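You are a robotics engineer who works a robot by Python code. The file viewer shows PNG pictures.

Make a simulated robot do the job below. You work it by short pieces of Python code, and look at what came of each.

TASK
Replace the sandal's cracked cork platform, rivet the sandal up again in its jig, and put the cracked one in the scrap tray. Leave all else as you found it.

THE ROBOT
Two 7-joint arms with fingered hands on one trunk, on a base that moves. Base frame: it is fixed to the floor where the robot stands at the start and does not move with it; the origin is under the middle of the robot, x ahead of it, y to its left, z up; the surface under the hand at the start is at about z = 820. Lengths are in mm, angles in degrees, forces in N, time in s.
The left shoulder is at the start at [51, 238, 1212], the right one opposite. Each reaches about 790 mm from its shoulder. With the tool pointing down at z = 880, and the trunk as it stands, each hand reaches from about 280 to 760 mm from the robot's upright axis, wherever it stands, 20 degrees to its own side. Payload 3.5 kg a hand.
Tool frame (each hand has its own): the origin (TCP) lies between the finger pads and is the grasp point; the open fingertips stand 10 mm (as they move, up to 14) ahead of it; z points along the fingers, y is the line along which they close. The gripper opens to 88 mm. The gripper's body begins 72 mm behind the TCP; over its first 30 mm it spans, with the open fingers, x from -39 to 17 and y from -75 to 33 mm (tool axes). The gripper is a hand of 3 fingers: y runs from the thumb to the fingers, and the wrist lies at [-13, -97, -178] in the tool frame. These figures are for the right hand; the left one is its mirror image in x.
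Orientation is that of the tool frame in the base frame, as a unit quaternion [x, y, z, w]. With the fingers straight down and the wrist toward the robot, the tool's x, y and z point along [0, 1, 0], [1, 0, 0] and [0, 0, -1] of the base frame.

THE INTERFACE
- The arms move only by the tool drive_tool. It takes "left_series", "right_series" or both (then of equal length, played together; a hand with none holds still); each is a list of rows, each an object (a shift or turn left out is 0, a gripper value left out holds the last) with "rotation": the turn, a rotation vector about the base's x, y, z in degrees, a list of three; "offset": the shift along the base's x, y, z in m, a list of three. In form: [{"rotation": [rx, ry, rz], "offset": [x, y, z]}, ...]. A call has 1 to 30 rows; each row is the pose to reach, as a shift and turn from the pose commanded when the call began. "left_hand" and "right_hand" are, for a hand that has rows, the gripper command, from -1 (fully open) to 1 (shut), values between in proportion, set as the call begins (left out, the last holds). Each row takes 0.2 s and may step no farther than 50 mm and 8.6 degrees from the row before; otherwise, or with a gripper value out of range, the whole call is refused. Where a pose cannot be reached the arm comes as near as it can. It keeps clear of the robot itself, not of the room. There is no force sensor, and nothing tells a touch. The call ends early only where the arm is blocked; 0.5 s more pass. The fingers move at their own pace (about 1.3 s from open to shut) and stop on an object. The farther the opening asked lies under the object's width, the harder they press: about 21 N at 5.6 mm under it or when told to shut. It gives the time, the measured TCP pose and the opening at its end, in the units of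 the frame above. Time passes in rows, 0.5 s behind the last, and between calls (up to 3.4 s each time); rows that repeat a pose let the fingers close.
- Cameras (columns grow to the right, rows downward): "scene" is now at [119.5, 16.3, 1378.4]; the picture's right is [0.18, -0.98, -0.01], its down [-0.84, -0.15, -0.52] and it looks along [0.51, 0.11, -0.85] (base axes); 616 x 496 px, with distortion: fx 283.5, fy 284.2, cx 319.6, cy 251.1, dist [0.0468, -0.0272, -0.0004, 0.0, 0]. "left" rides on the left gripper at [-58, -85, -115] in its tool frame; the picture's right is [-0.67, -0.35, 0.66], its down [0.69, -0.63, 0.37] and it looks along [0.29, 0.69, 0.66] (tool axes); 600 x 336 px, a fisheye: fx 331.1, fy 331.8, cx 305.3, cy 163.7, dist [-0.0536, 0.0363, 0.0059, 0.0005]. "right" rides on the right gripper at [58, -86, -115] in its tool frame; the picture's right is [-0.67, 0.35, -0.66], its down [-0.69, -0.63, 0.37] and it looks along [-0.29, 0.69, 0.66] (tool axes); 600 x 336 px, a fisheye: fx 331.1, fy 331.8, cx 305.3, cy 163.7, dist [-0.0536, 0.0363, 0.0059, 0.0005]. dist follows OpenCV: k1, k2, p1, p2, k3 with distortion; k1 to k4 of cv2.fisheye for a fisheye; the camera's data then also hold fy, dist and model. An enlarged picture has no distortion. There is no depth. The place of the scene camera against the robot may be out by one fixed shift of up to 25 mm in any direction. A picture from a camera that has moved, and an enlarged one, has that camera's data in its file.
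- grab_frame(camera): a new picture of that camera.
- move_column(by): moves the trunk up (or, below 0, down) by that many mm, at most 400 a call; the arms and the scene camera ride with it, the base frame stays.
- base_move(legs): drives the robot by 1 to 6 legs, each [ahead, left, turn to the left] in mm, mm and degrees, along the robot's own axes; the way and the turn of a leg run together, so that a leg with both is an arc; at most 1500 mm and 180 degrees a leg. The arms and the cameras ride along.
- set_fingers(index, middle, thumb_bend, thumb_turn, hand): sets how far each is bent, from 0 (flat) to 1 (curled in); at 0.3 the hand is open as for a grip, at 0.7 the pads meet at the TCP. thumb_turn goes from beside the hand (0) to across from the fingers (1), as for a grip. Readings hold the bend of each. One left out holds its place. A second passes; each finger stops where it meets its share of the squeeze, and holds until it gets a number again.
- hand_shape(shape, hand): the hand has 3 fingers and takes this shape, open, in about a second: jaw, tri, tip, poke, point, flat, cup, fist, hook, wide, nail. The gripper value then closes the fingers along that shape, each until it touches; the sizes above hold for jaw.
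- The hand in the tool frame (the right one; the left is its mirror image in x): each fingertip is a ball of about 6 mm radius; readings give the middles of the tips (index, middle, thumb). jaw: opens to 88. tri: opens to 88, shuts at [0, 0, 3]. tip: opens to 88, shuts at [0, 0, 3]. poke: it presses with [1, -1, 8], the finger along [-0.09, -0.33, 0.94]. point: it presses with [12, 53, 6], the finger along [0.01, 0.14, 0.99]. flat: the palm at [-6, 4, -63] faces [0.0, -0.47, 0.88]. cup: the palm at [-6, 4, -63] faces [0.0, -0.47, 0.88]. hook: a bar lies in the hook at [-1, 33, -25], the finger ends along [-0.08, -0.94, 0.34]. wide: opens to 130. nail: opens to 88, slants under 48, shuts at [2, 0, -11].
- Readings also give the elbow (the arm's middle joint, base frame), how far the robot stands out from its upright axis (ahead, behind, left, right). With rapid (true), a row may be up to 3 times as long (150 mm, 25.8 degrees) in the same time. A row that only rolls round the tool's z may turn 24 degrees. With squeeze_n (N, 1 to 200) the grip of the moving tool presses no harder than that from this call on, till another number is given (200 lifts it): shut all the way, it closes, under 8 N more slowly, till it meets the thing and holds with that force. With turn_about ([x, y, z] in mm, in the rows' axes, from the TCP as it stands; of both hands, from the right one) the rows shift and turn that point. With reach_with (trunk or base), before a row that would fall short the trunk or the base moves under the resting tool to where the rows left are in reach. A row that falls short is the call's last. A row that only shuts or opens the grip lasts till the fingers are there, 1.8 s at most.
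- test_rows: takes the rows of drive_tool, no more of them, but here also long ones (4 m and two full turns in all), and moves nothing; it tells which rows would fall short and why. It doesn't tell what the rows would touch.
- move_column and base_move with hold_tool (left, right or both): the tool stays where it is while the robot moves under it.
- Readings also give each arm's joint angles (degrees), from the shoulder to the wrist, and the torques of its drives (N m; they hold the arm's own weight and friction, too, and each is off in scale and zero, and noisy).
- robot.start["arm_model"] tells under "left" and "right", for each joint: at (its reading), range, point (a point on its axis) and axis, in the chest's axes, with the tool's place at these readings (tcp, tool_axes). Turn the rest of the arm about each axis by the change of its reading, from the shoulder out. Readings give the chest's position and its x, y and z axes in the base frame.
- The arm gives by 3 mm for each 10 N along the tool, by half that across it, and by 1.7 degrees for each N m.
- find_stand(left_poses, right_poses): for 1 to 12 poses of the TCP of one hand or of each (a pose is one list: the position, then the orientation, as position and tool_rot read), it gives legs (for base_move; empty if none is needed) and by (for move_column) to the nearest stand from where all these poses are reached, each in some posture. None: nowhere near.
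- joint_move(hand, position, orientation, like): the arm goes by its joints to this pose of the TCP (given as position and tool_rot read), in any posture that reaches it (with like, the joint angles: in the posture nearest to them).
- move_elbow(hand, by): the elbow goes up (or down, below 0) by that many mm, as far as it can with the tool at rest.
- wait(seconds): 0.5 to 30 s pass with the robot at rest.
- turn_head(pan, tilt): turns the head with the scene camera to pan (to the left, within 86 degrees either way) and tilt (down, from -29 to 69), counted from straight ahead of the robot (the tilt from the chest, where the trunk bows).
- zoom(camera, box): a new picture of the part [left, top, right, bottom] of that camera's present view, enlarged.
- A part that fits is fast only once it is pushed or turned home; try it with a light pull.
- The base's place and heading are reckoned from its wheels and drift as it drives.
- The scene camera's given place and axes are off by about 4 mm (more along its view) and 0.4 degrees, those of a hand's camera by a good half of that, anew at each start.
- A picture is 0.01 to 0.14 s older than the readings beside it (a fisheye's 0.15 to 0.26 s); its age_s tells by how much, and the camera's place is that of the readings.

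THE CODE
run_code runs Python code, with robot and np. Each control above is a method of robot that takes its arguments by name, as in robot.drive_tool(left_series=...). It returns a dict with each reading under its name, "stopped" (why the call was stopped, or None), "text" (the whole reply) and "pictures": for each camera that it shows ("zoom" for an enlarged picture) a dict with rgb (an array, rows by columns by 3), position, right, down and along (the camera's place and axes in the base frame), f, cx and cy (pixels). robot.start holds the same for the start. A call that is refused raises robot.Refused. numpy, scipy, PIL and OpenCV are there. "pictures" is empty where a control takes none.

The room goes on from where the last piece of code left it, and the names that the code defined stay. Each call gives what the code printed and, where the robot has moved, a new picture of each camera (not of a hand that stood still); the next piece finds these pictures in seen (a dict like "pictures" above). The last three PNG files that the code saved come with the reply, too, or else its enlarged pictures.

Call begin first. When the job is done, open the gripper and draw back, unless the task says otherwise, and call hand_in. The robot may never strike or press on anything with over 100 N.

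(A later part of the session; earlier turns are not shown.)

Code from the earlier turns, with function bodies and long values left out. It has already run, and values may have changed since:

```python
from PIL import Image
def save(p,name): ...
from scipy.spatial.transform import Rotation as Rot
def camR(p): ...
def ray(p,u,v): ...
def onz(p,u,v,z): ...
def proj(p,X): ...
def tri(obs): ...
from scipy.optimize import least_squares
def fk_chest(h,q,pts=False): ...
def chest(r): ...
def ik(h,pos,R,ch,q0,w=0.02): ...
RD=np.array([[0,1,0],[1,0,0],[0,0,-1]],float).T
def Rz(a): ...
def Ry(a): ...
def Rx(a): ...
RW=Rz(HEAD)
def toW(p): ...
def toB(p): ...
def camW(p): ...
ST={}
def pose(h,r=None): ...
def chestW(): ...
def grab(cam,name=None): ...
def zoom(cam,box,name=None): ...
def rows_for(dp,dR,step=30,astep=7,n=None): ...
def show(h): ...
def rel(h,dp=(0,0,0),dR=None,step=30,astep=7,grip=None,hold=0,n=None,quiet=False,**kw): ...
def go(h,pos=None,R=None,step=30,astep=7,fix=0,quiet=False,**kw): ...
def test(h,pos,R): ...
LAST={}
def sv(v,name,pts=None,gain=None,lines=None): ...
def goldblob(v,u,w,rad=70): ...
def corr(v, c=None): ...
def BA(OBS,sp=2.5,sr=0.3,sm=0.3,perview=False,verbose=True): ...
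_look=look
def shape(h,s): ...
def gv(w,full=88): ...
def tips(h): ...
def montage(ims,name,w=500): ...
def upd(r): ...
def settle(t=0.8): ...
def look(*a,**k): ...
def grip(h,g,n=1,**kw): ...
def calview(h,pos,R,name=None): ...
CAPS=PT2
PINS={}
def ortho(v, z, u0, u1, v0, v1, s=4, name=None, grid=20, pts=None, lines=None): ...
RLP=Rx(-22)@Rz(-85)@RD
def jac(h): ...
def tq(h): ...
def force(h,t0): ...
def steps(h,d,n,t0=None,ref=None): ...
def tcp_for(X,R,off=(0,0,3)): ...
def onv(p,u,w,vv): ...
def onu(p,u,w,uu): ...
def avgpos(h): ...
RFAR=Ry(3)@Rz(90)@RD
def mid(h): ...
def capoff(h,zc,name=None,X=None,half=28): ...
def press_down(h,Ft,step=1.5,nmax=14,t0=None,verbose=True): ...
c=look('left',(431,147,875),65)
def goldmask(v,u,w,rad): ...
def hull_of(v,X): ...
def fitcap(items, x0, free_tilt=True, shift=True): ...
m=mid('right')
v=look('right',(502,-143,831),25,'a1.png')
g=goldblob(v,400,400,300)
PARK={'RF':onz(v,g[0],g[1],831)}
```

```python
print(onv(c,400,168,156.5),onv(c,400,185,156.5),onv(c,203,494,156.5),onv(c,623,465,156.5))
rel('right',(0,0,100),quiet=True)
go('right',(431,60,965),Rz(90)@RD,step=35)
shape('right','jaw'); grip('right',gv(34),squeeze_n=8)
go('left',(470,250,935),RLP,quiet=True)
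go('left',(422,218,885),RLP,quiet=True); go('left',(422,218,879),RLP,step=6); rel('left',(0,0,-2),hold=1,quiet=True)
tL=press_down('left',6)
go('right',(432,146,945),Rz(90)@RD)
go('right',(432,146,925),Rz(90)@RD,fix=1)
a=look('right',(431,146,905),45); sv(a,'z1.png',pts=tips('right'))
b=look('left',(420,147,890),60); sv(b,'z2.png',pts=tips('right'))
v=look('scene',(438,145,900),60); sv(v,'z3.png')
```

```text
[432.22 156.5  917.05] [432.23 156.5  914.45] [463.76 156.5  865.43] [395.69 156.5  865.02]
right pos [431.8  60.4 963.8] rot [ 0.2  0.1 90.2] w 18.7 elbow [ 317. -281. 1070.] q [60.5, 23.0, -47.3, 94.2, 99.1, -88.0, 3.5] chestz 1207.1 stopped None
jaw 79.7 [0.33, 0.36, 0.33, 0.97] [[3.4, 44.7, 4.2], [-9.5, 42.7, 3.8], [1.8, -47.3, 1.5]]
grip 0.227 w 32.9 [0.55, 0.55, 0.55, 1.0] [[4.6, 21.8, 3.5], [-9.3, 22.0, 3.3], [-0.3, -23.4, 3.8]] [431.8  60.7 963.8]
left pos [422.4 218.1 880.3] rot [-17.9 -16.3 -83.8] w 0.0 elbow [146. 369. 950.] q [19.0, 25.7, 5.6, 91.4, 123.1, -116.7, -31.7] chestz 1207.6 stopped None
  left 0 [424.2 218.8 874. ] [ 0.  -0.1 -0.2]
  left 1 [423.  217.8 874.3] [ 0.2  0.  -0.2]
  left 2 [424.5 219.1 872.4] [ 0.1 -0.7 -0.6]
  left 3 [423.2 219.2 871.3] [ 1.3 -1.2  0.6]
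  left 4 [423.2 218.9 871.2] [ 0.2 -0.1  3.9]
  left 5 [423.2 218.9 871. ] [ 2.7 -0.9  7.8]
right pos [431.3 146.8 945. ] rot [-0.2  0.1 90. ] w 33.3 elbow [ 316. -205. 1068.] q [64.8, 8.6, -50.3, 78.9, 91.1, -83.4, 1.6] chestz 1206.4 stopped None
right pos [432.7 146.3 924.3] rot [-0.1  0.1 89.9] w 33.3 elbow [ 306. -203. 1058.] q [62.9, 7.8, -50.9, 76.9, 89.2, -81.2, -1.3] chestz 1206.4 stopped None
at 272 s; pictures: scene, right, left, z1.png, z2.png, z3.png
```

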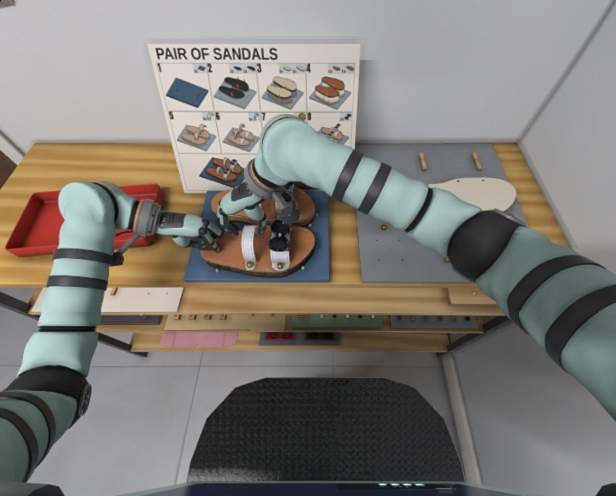

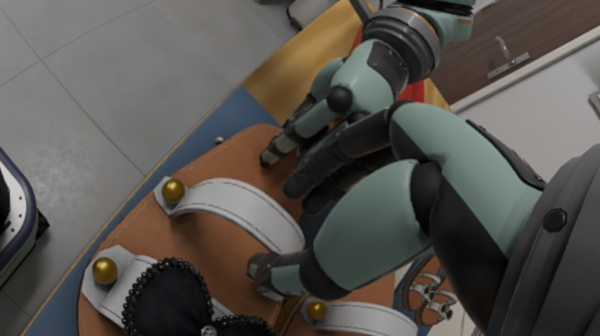

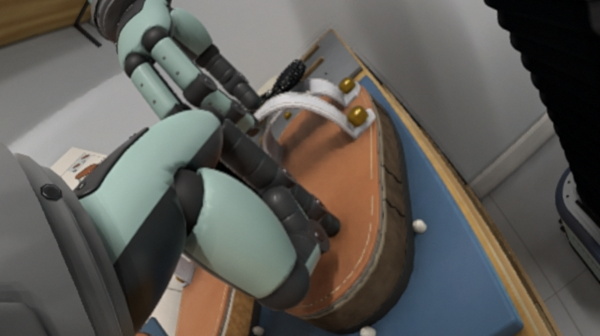

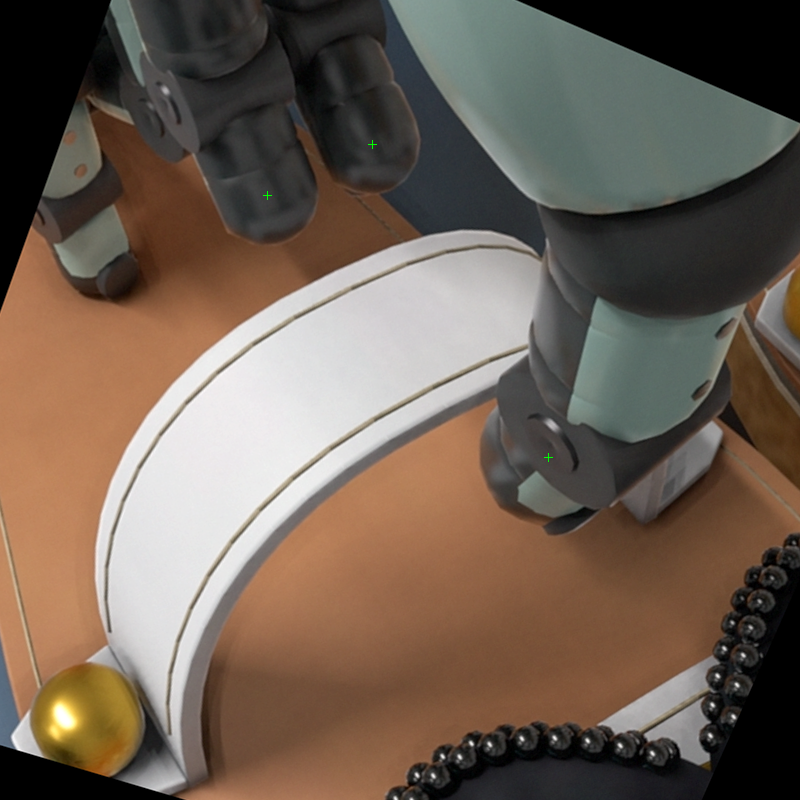

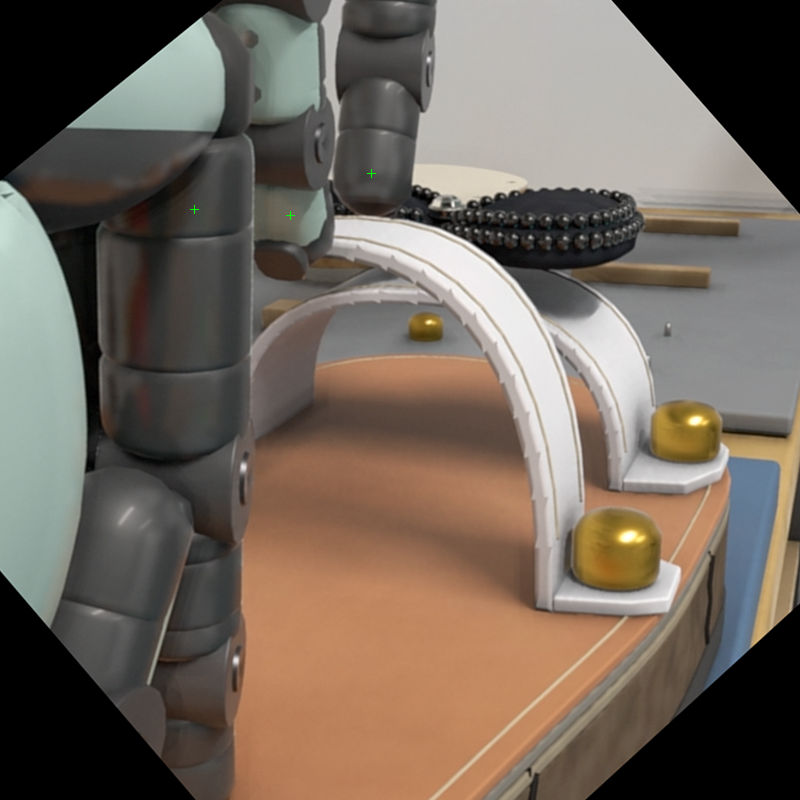

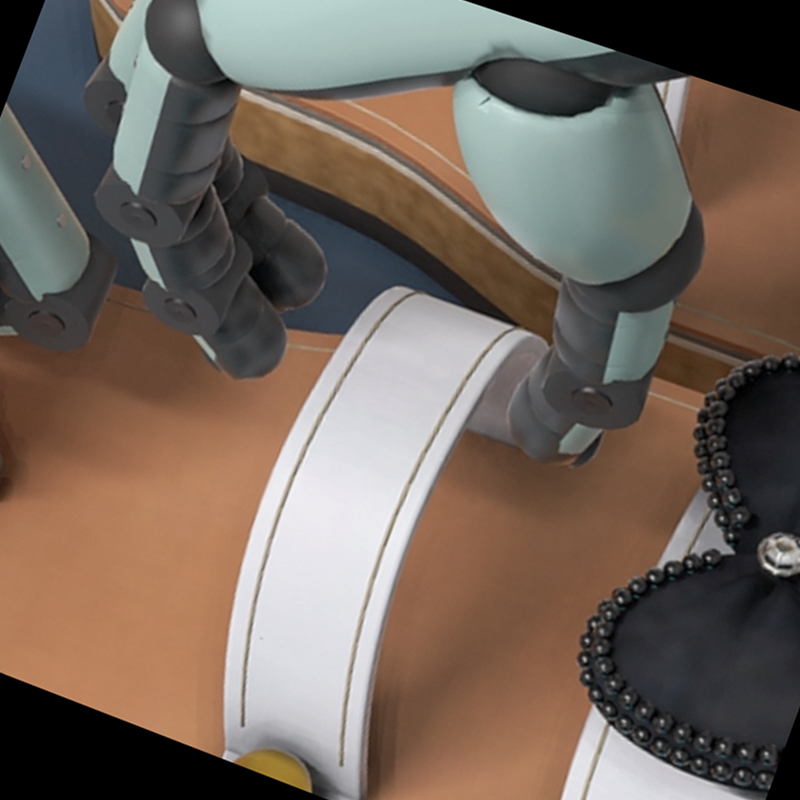

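```python
e1=onz(a,410,420,917); e2=onz(a,300,288,917); print(e1,e2,(e1[1]+e2[1])/2, pose('right')[0])
print(tri([(a,86,720),(b,616,549)]))
```

```text
[425.53 135.83 917.  ] [425.42 157.1  917.  ] 146.46744890642583 [432.59 146.23 924.1 ]
(array([386.4 , 147.99, 870.5 ]), array([0.04, 0.04]))
at 272 s; pictures: none, as the robot has not moved
```

```python
go('right',(428.6,146.5,917.3),Rz(90)@RD,step=4,fix=1)
tR=tq('right')
grip('right',1,squeeze_n=7); grip('right',1,squeeze_n=12); print('F',force('right',tR).round(1))
a=look('right',(431,146,915),35,'a0.png')
b=look('left',(387,147,872),18,'a1.png')
def pry(h,pivot,deg,n=1):
    p,R=pose(h); d=np.array(pivot,float); dR=Ry(deg)
    return rel(h,dR@(p-d)+d-p,dR,n=n,quiet=True,hold=1)
PIV=(378.5,147,864)
for i in range(3):
    pry('right',PIV,-1.5); print(i,pose('right')[0].round(1),force('right',tR).round(1),ST['right_gripper_width'],'L',force('left',tL).round(1))
    b=look('left',(387,147,872),18,f'b{i}.png')
montage(['a0.png','a1.png'],'z1.png',700); montage(['b0.png','b1.png','b2.png'],'z2.png',600)
```

```text
right pos [428.5 147.2 917.4] rot [-0.1  0.2 89.9] w 33.3 elbow [ 309. -201. 1058.] q [62.2, 7.4, -51.5, 77.0, 88.2, -80.6, -1.3] chestz 1206.4 stopped None
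grip 1 w 17.7 [0.63, 0.62, 0.62, 1.0] [[5.3, 13.5, 2.3], [-8.9, 15.3, 2.6], [0.8, -15.3, 3.7]] [428.5 147.4 917.5]
grip 1 w 16.9 [0.64, 0.64, 0.62, 1.0] [[5.7, 12.5, 2.9], [-8.8, 13.4, 3.4], [0.6, -16.0, 1.6]] [428.5 148.8 916. ]
F [-0.8  0.3 -3.2]
0 [425.4 147.9 917.9] [ 0.1  0.  -0. ] 12.4 L [0.5 1.9 6.5]
1 [427.5 148.6 920. ] [ 0.2  0.3 -0.1] 0.0 L [0.6 2.2 6.4]
2 [423.8 147.1 921.7] [-0.2 -0.4  0.2] 0.0 L [0.7 2.2 6.5]
at 282 s; pictures: scene, right, b2.png, z1.png, z2.png
```

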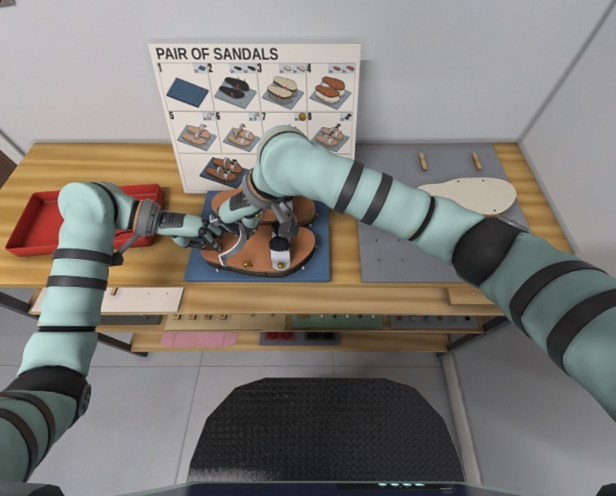

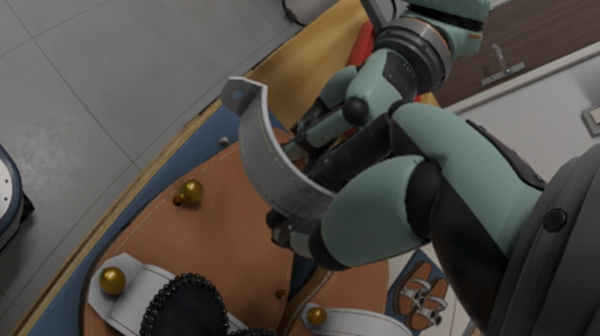

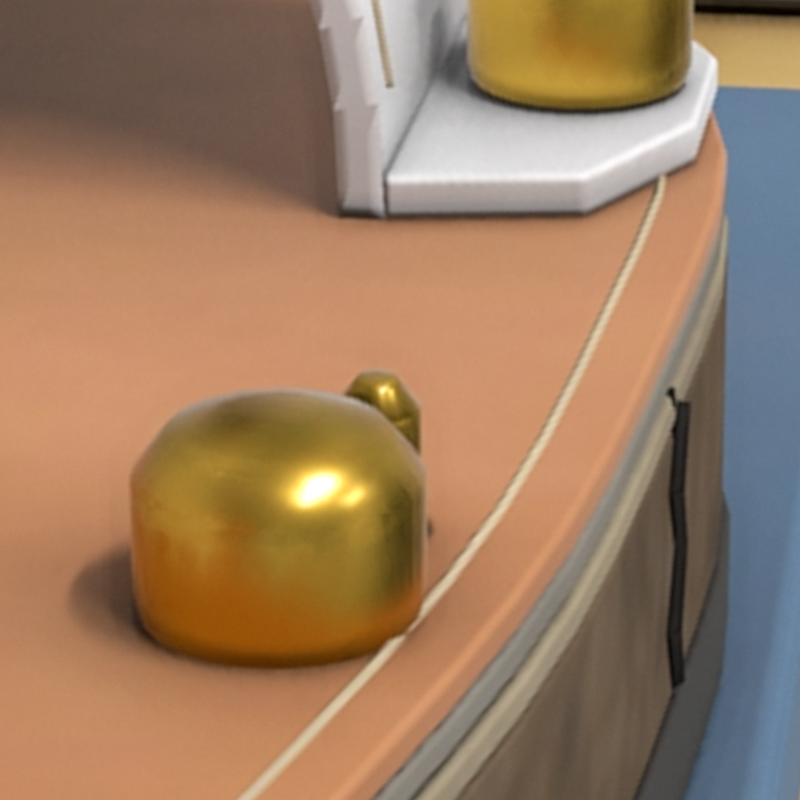

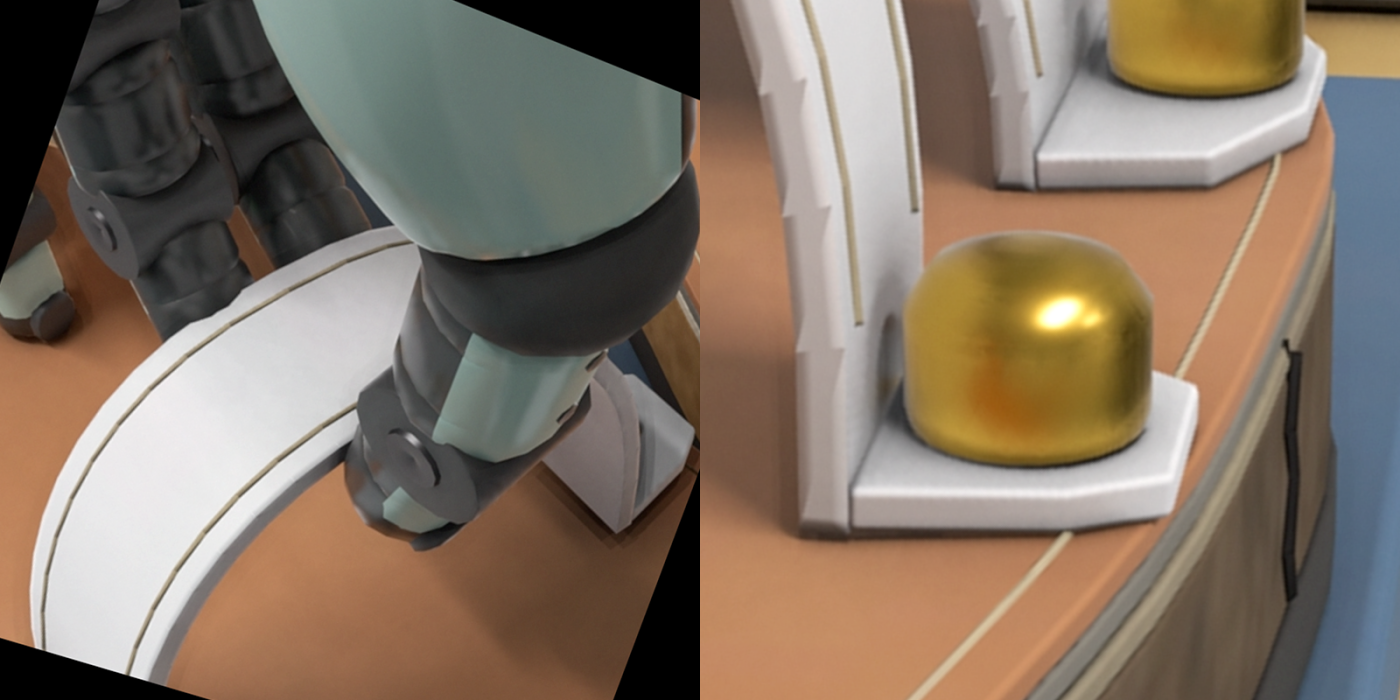

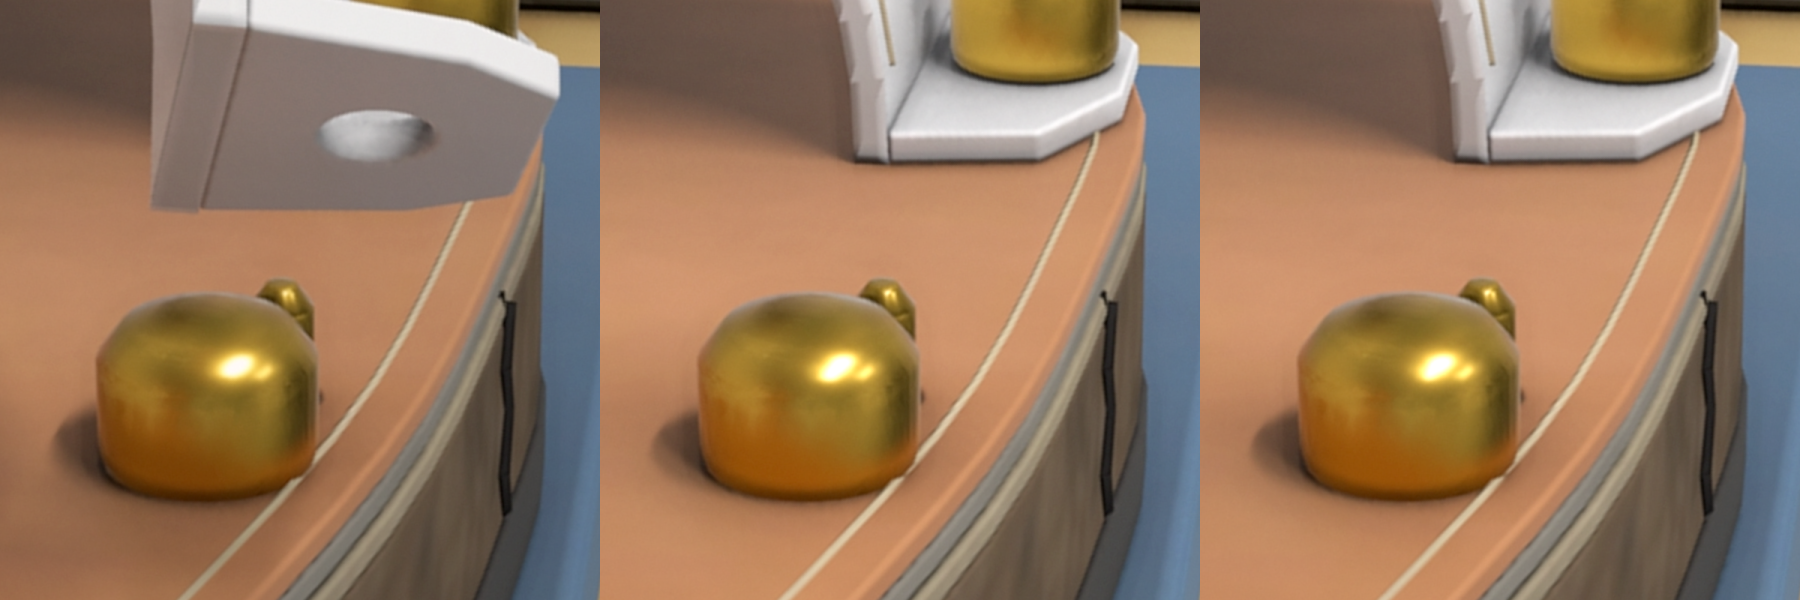

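```python
print(ST['right_fingertips'],ST['right_bend'],ST['right_gripper_width'])
a=look('right',(425,160,915),65); sv(a,'z1.png')
b=look('left',(420,165,905),60); sv(b,'z2.png')
v=look('scene',(430,165,905),80); sv(v,'z3.png')
```

```text
[[3.5, 0.5, 3.4], [-8.8, 2.4, 2.1], [-1.8, -2.2, 0.8]] [0.71, 0.71, 0.71, 1.0] 0.0
at 282 s; pictures: z1.png, z2.png, z3.png
```

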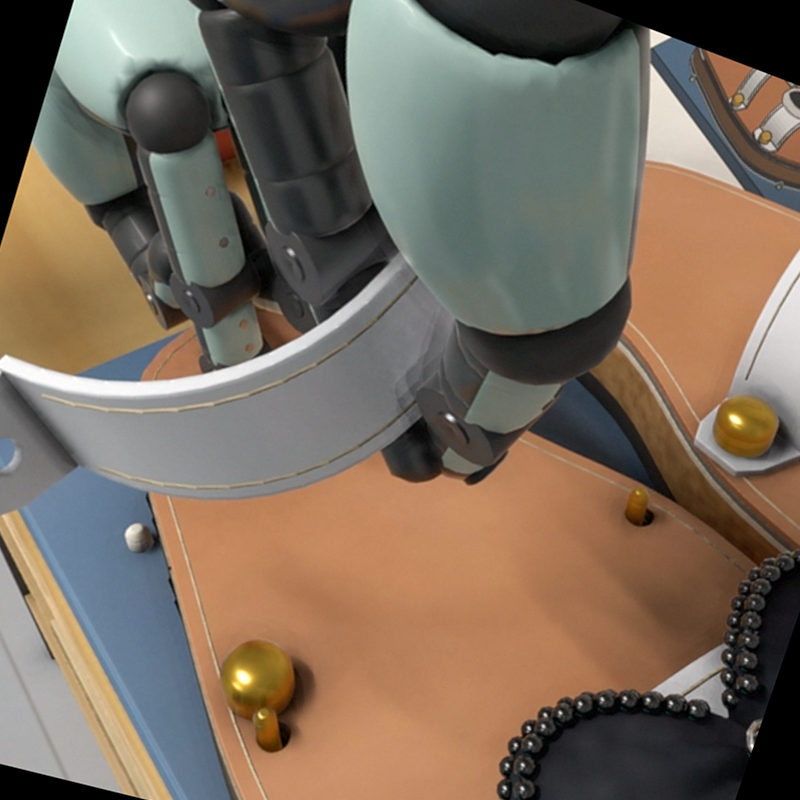

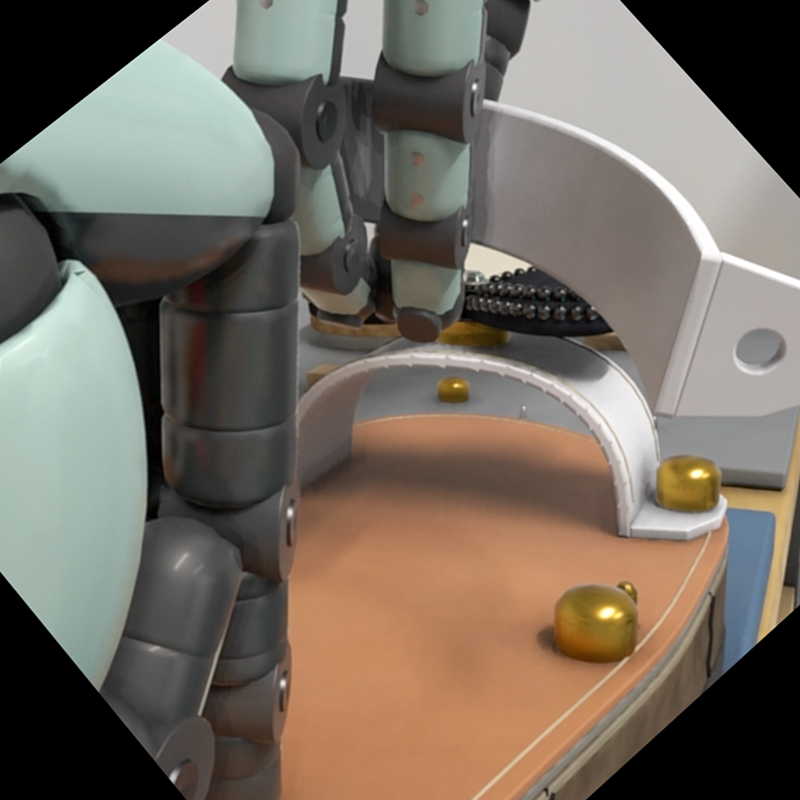

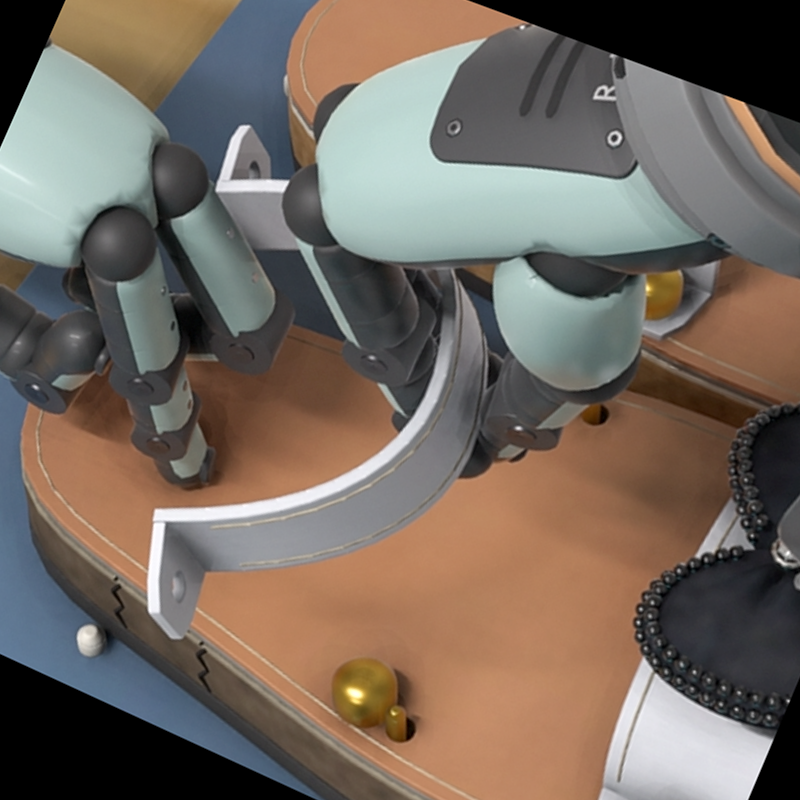

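```python
rel('right',(0,-8,38),step=8)
go('right',(450,-225,950),Rz(90)@RD,step=18)
go('right',(450,-228,875),Rz(90)@RD,step=12)
a=look('right',(450,-205,870),65); sv(a,'z1.png')
v=look('scene',(455,-205,865),70); sv(v,'z2.png')
b=look('left',(450,-205,865),70); sv(b,'z3.png')
```

```text
right pos [423.9 141.2 959.2] rot [-3.6 -3.5 89.9] w 0.0 elbow [ 318. -218. 1070.] q [64.6, 11.3, -51.4, 86.7, 87.2, -83.6, 6.0] chestz 1206.4 stopped None
right pos [ 450.9 -226.1  951.3] rot [-0.3  0.  89.9] w 0.0 elbow [ 213. -459. 1086.] q [39.9, 56.4, -28.2, 97.8, 125.2, -95.9, -26.3] chestz 1206.5 stopped None
right pos [ 449.5 -227.9  873.4] rot [ 0.4 -0.3 89.9] w 0.0 elbow [ 197. -445. 1045.] q [33.7, 50.5, -28.8, 91.5, 117.7, -91.5, -36.5] chestz 1206.5 stopped None
at 292 s; pictures: scene, right, z1.png, z2.png, z3.png
```

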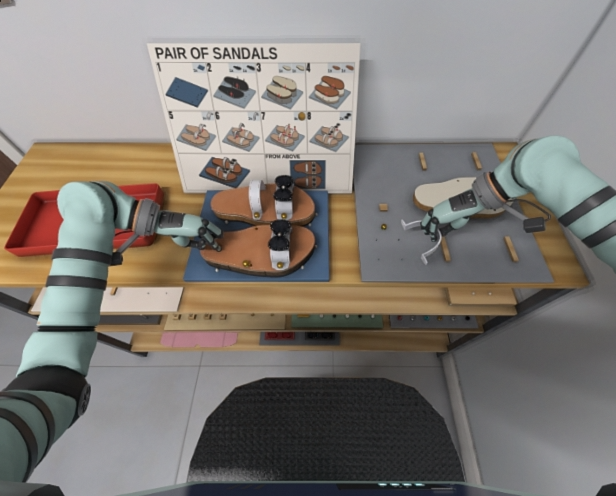

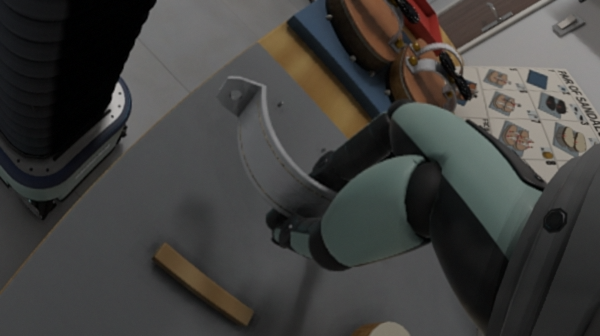

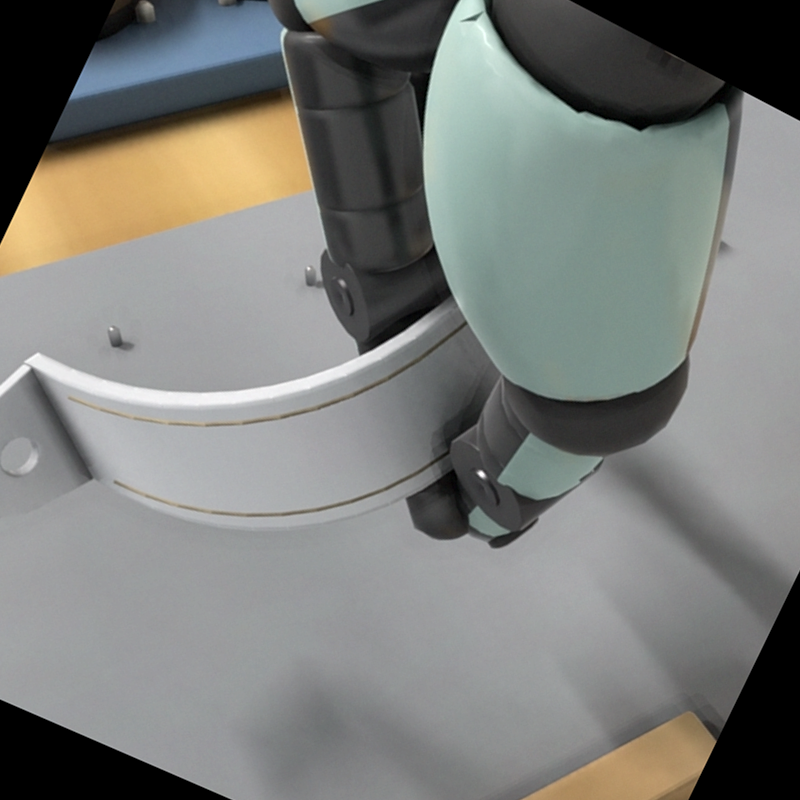

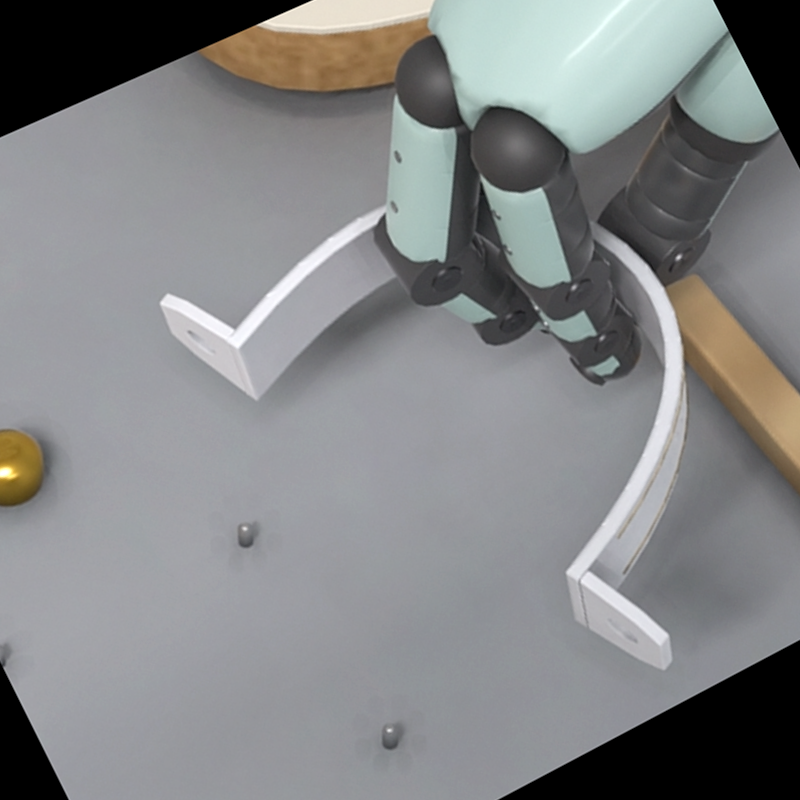

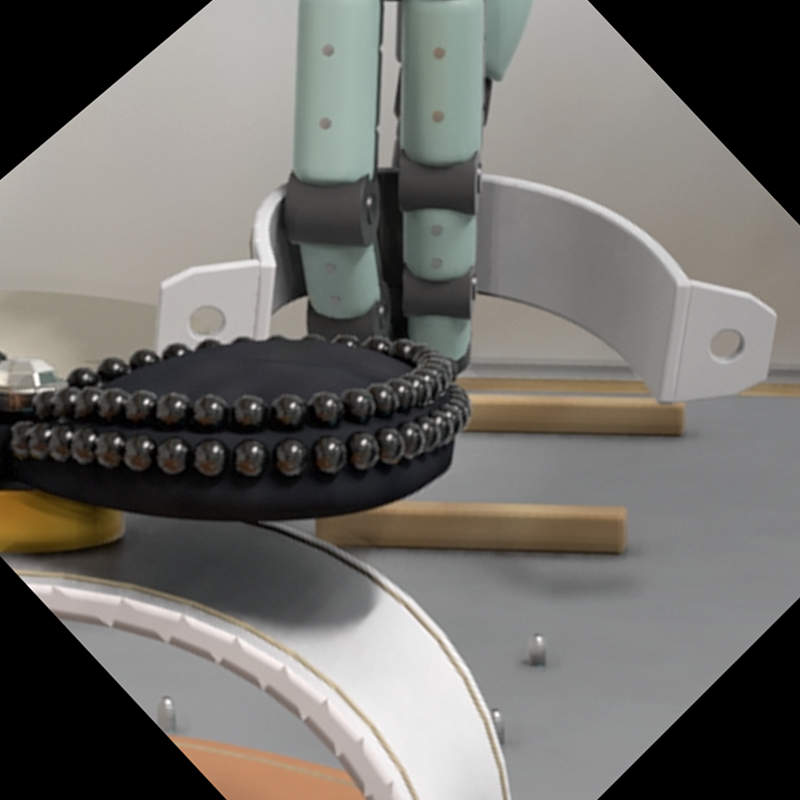

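```python
go('right',(452,-232,853),Rz(90)@RD,step=8)
grip('right',gv(3.5),squeeze_n=5)
a=look('right',(450,-215,855),65); sv(a,'z1.png')
v=look('scene',(455,-215,850),70); sv(v,'z2.png')
```

```text
right pos [ 452.4 -232.3  855.5] rot [ 0.1  0.1 90. ] w 0.0 elbow [ 199. -440. 1036.] q [33.2, 48.7, -29.2, 88.3, 115.9, -90.8, -39.5] chestz 1206.5 stopped None
grip 0.92 w 0.5 [0.7, 0.7, 0.69, 1.0] [[5.6, 3.9, 2.9], [-9.3, 5.1, 1.8], [-1.7, -5.8, 2.1]] [ 452.1 -232.5  855.4]
at 295 s; pictures: scene, right, z1.png, z2.png
```

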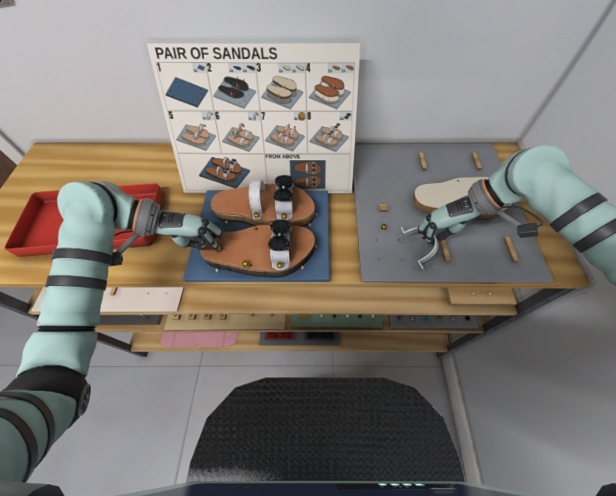

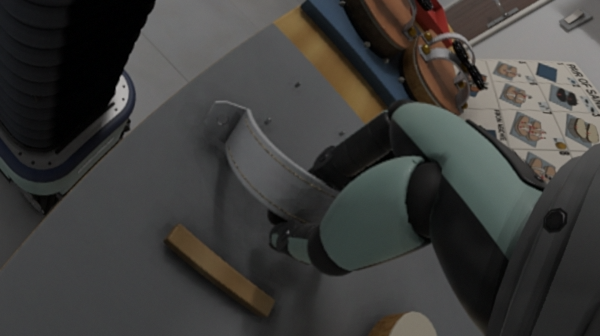

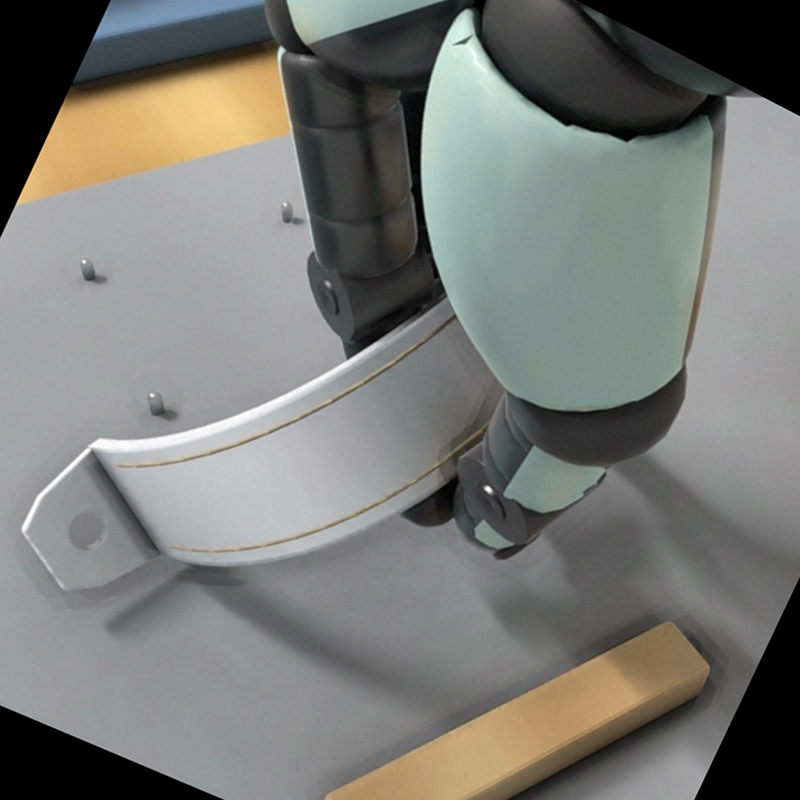

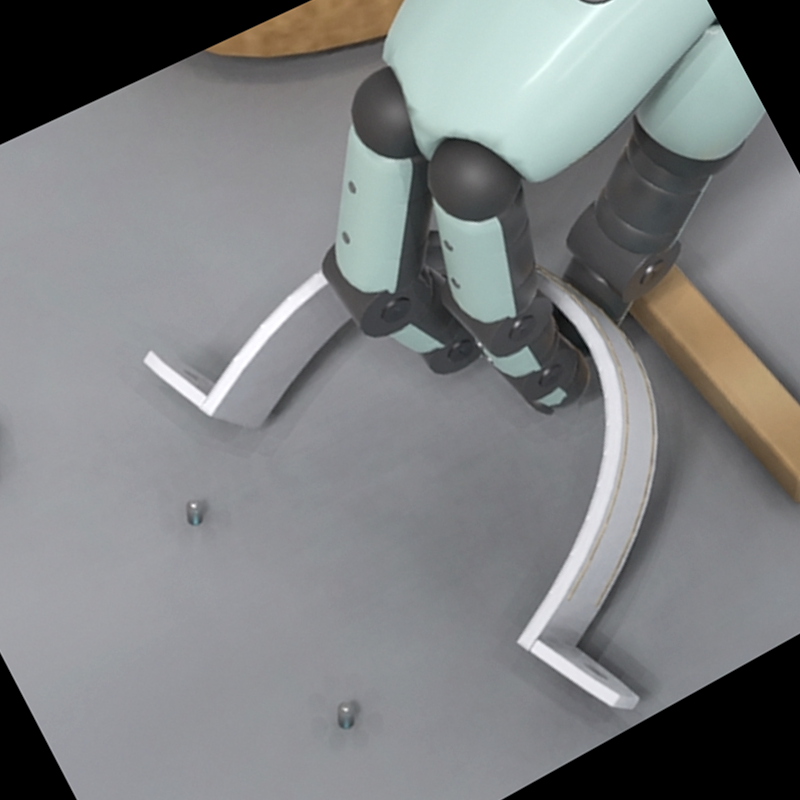

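```python
for t in (-20,-35,-50):
  for yaw in (0,-30):
    q,e,ea,P=ik('right',(450,-195,874),Rz(yaw)@Rx(t)@Rz(90)@RD,chestW(),ST['right_joint angles']); print(t,yaw,q.round(),round(e,1),round(ea,1),P[3].round(),P[5].round())
test('right',(450,-195,874),Rx(-35)@Rz(90)@RD)
test('right',(450,-195,874),Rx(-48)@Rz(90)@RD)
```

```text
-20 0 [  45.   46.  -42.   96.  103. -101.  -14.] 0.0 0.0 [ 244. -411. 1060.] [ 463. -225. 1074.]
-20 -30 [ 41.  46. -39. 100.  93. -98.  16.] 0.0 0.0 [ 231. -417. 1050.] [ 446. -228. 1074.]
-35 0 [  52.   43.  -51.   95.  100. -112.   -0.] 0.0 0.0 [ 272. -387. 1073.] [ 463. -172. 1075.]
-35 -30 [  53.   43.  -51.   92.   99. -110.   27.] 0.0 0.0 [ 273. -389. 1077.] [ 472. -182. 1075.]
-50 0 [  59.   38.  -62.   91.  101. -123.   12.] 0.0 0.0 [ 298. -355. 1087.] [ 463. -121. 1063.]
-50 -30 [  63.   38.  -65.   82.  109. -119.   34.] 0.0 0.0 [ 309. -350. 1104.] [ 498. -137. 1063.]
every row is in reach
right fingertips at the last pose, as now bent (base frame): [[363.0, -295.0, 868.0], [376.0, -299.0, 868.0], [367.0, -304.0, 874.0]]
every row is in reach
right fingertips at the last pose, as now bent (base frame): [[362.0, -296.0, 867.0], [376.0, -300.0, 867.0], [367.0, -303.0, 875.0]]
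at 295 s; pictures: scene
```

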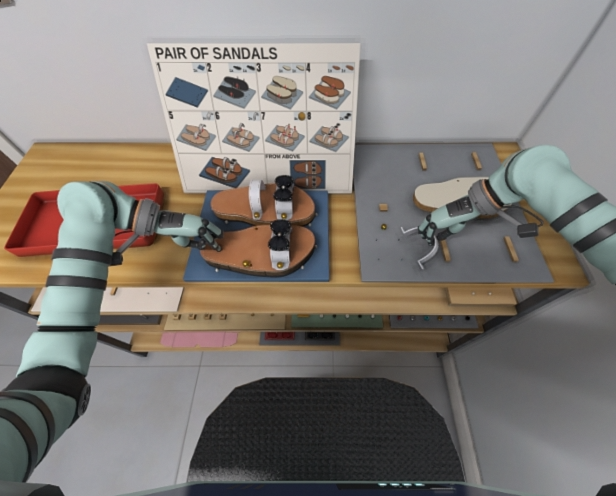

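```python
KN={'oRN':CAPS['oRN'],'oFN':CAPS['oFN'],'FN':CAPS['FN'],'gem':CAPS['gem'],'pFL':PINS['FL'],'pNL':PINS['NL'],'pNR':PINS['NR'],'park':PARK['RF'],'hRF':np.array([623.5,-325.0,852.8]),'hFF':np.array([625.4,-385.0,852.8])}
SV={}
for k,X in KN.items():
    SV[k]=look('scene',X,25,size=400); sv(SV[k],f's_{k}.png')
ks=list(KN)
ims=[np.asarray(Image.open(f's_{k}.png')) for k in ks]
Image.fromarray(np.vstack([np.hstack(ims[:5]),np.hstack(ims[5:])])).save('z1.png')
```

```text
at 295 s; pictures: s_hRF.png, s_hFF.png, z1.png
```

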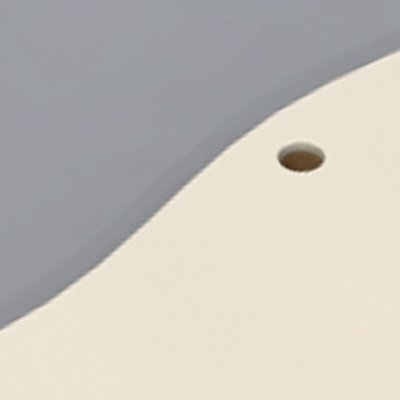

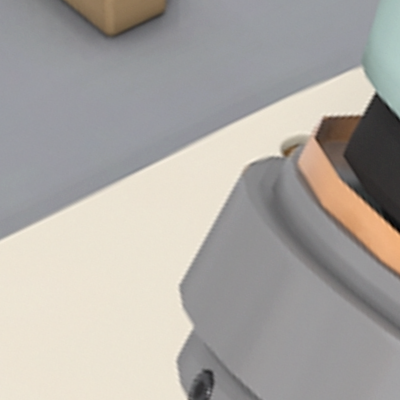

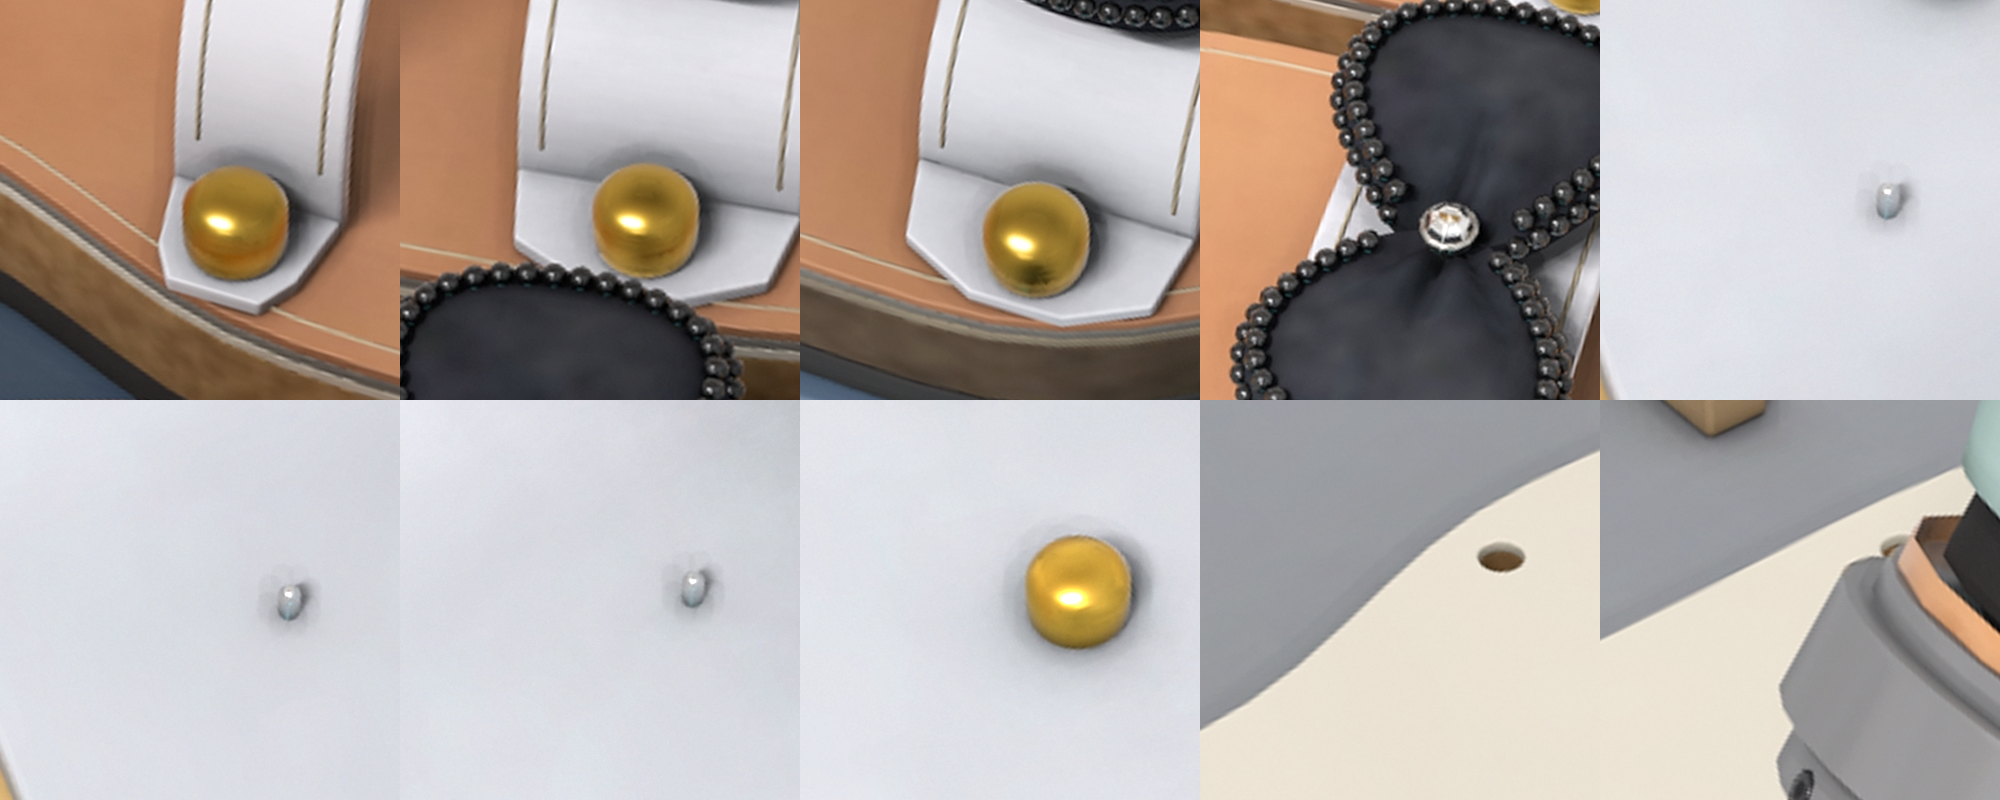

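```python
px={'oRN':(236,222),'oFN':(246,221),'FN':(236,239),'gem':(249,227),'pFL':(288,191),'pNL':(289,194),'pNR':(293,180),'park':(279,192),'hRF':(301,157)}
def fs(x):
    res=[]
    for k,(u,w) in px.items():
        o,d=ray(SV[k],u,w); d=Rot.from_rotvec(np.radians(x[3:])).apply(d); e=KN[k]-o-x[:3]; res+=list((e-d*(e@d))/0.7)
    return np.r_[res,x[:3]/15,x[3:]/0.5]
s=least_squares(fs,np.zeros(6)); print(s.x,np.linalg.norm(s.fun[:-6].reshape(-1,3),axis=1)*0.7)
SCAL=s.x.copy()
_corr=corr
def corr(v,c=None):
    if v.get('cam')=='scene':
        raw=v.get('raw') or {k:np.array(v[k]) for k in ['position','right','down','along']}
        o=dict(v); o['raw']=raw; c=SCAL if c is None else c; dR=Rot.from_rotvec(np.radians(c[3:])).as_matrix()
        o['position']=raw['position']+c[:3]
        for k in ['right','down','along']: o[k]=dR@raw[k]
        return o
    return _corr(v,c)
def look(cam,X,half,name=None,size=800,up=None):
    settle()
    X=np.array(X,float); base=grab(cam)
    b=dict(base); b['cam']=cam
    if cam!='scene': b['tool']=pose(cam)
    b=corr(b); uv=proj(b,X)[0]; o,d=ray(base,*uv); X=o+d*np.linalg.norm(X-b['position'])
    v=_look(cam,X,half,None,size,up,base)
    if v is None: return None
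    v=corr(v); v['st']=dict(ST)
    if name: sv(v,name)
    LAST[cam]=v
    return v
vs=corr(v)
print('near tab inner corners',tri([(a,97,447),(vs,527,648)]),tri([(a,160,553),(vs,578,650)]))
print('near tab tip',tri([(a,22,530),(vs,630,706)]))
```

```text
[  7.54   6.38 -10.34   0.15  -0.15   0.06] [0.09 0.4  0.47 0.72 0.52 0.31 0.37 1.1  0.63]
near tab inner corners (array([ 404.57, -193.87,  847.13]), array([0.3, 0.3])) (array([ 408.19, -207.07,  831.28]), array([0.22, 0.22]))
near tab tip (array([ 388.68, -202.86,  843.69]), array([0.49, 0.49]))
at 295 s; pictures: none, as the robot has not moved
```

```python
def turn(h,pivot,dR,dp=(0,0,0),step=10,astep=4,**kw):
    p,R=pose(h); d=np.array(pivot,float); rv=Rot.from_matrix(dR).as_rotvec(); dp=np.array(dp,float)
    n=int(max(1,np.ceil(np.degrees(np.linalg.norm(rv))/astep),np.ceil(np.linalg.norm(dR@(p-d)+d-p+dp)/step)))
    rows=[]
    for i in range(1,n+1):
        r=rv*i/n; o=Rot.from_rotvec(r).apply(p-d)+d-p+dp*i/n
        rows.append(dict(offset=[float(x) for x in RW@o/1000],rotation=[float(x) for x in RW@np.degrees(r)]))
    r=upd(robot.drive_tool(**{h+'_series':rows+[rows[-1]]},**kw)); show(h); return r
turn('right',(450,-207,831),Rx(-36),dp=(0,-12,0),astep=3)
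a=look('right',(450,-212,855),65); sv(a,'z1.png')
vs=look('scene',(450,-212,850),70); sv(vs,'z2.png')
```

```text
right pos [ 453.3 -226.6  864.6] rot [-28.5  28.1  86.6] w 3.2 elbow [ 265. -407. 1082.] q [51.1, 46.9, -52.3, 95.4, 99.5, -108.2, -3.9] chestz 1206.5 stopped None
at 299 s; pictures: scene, right, z1.png, z2.png
```

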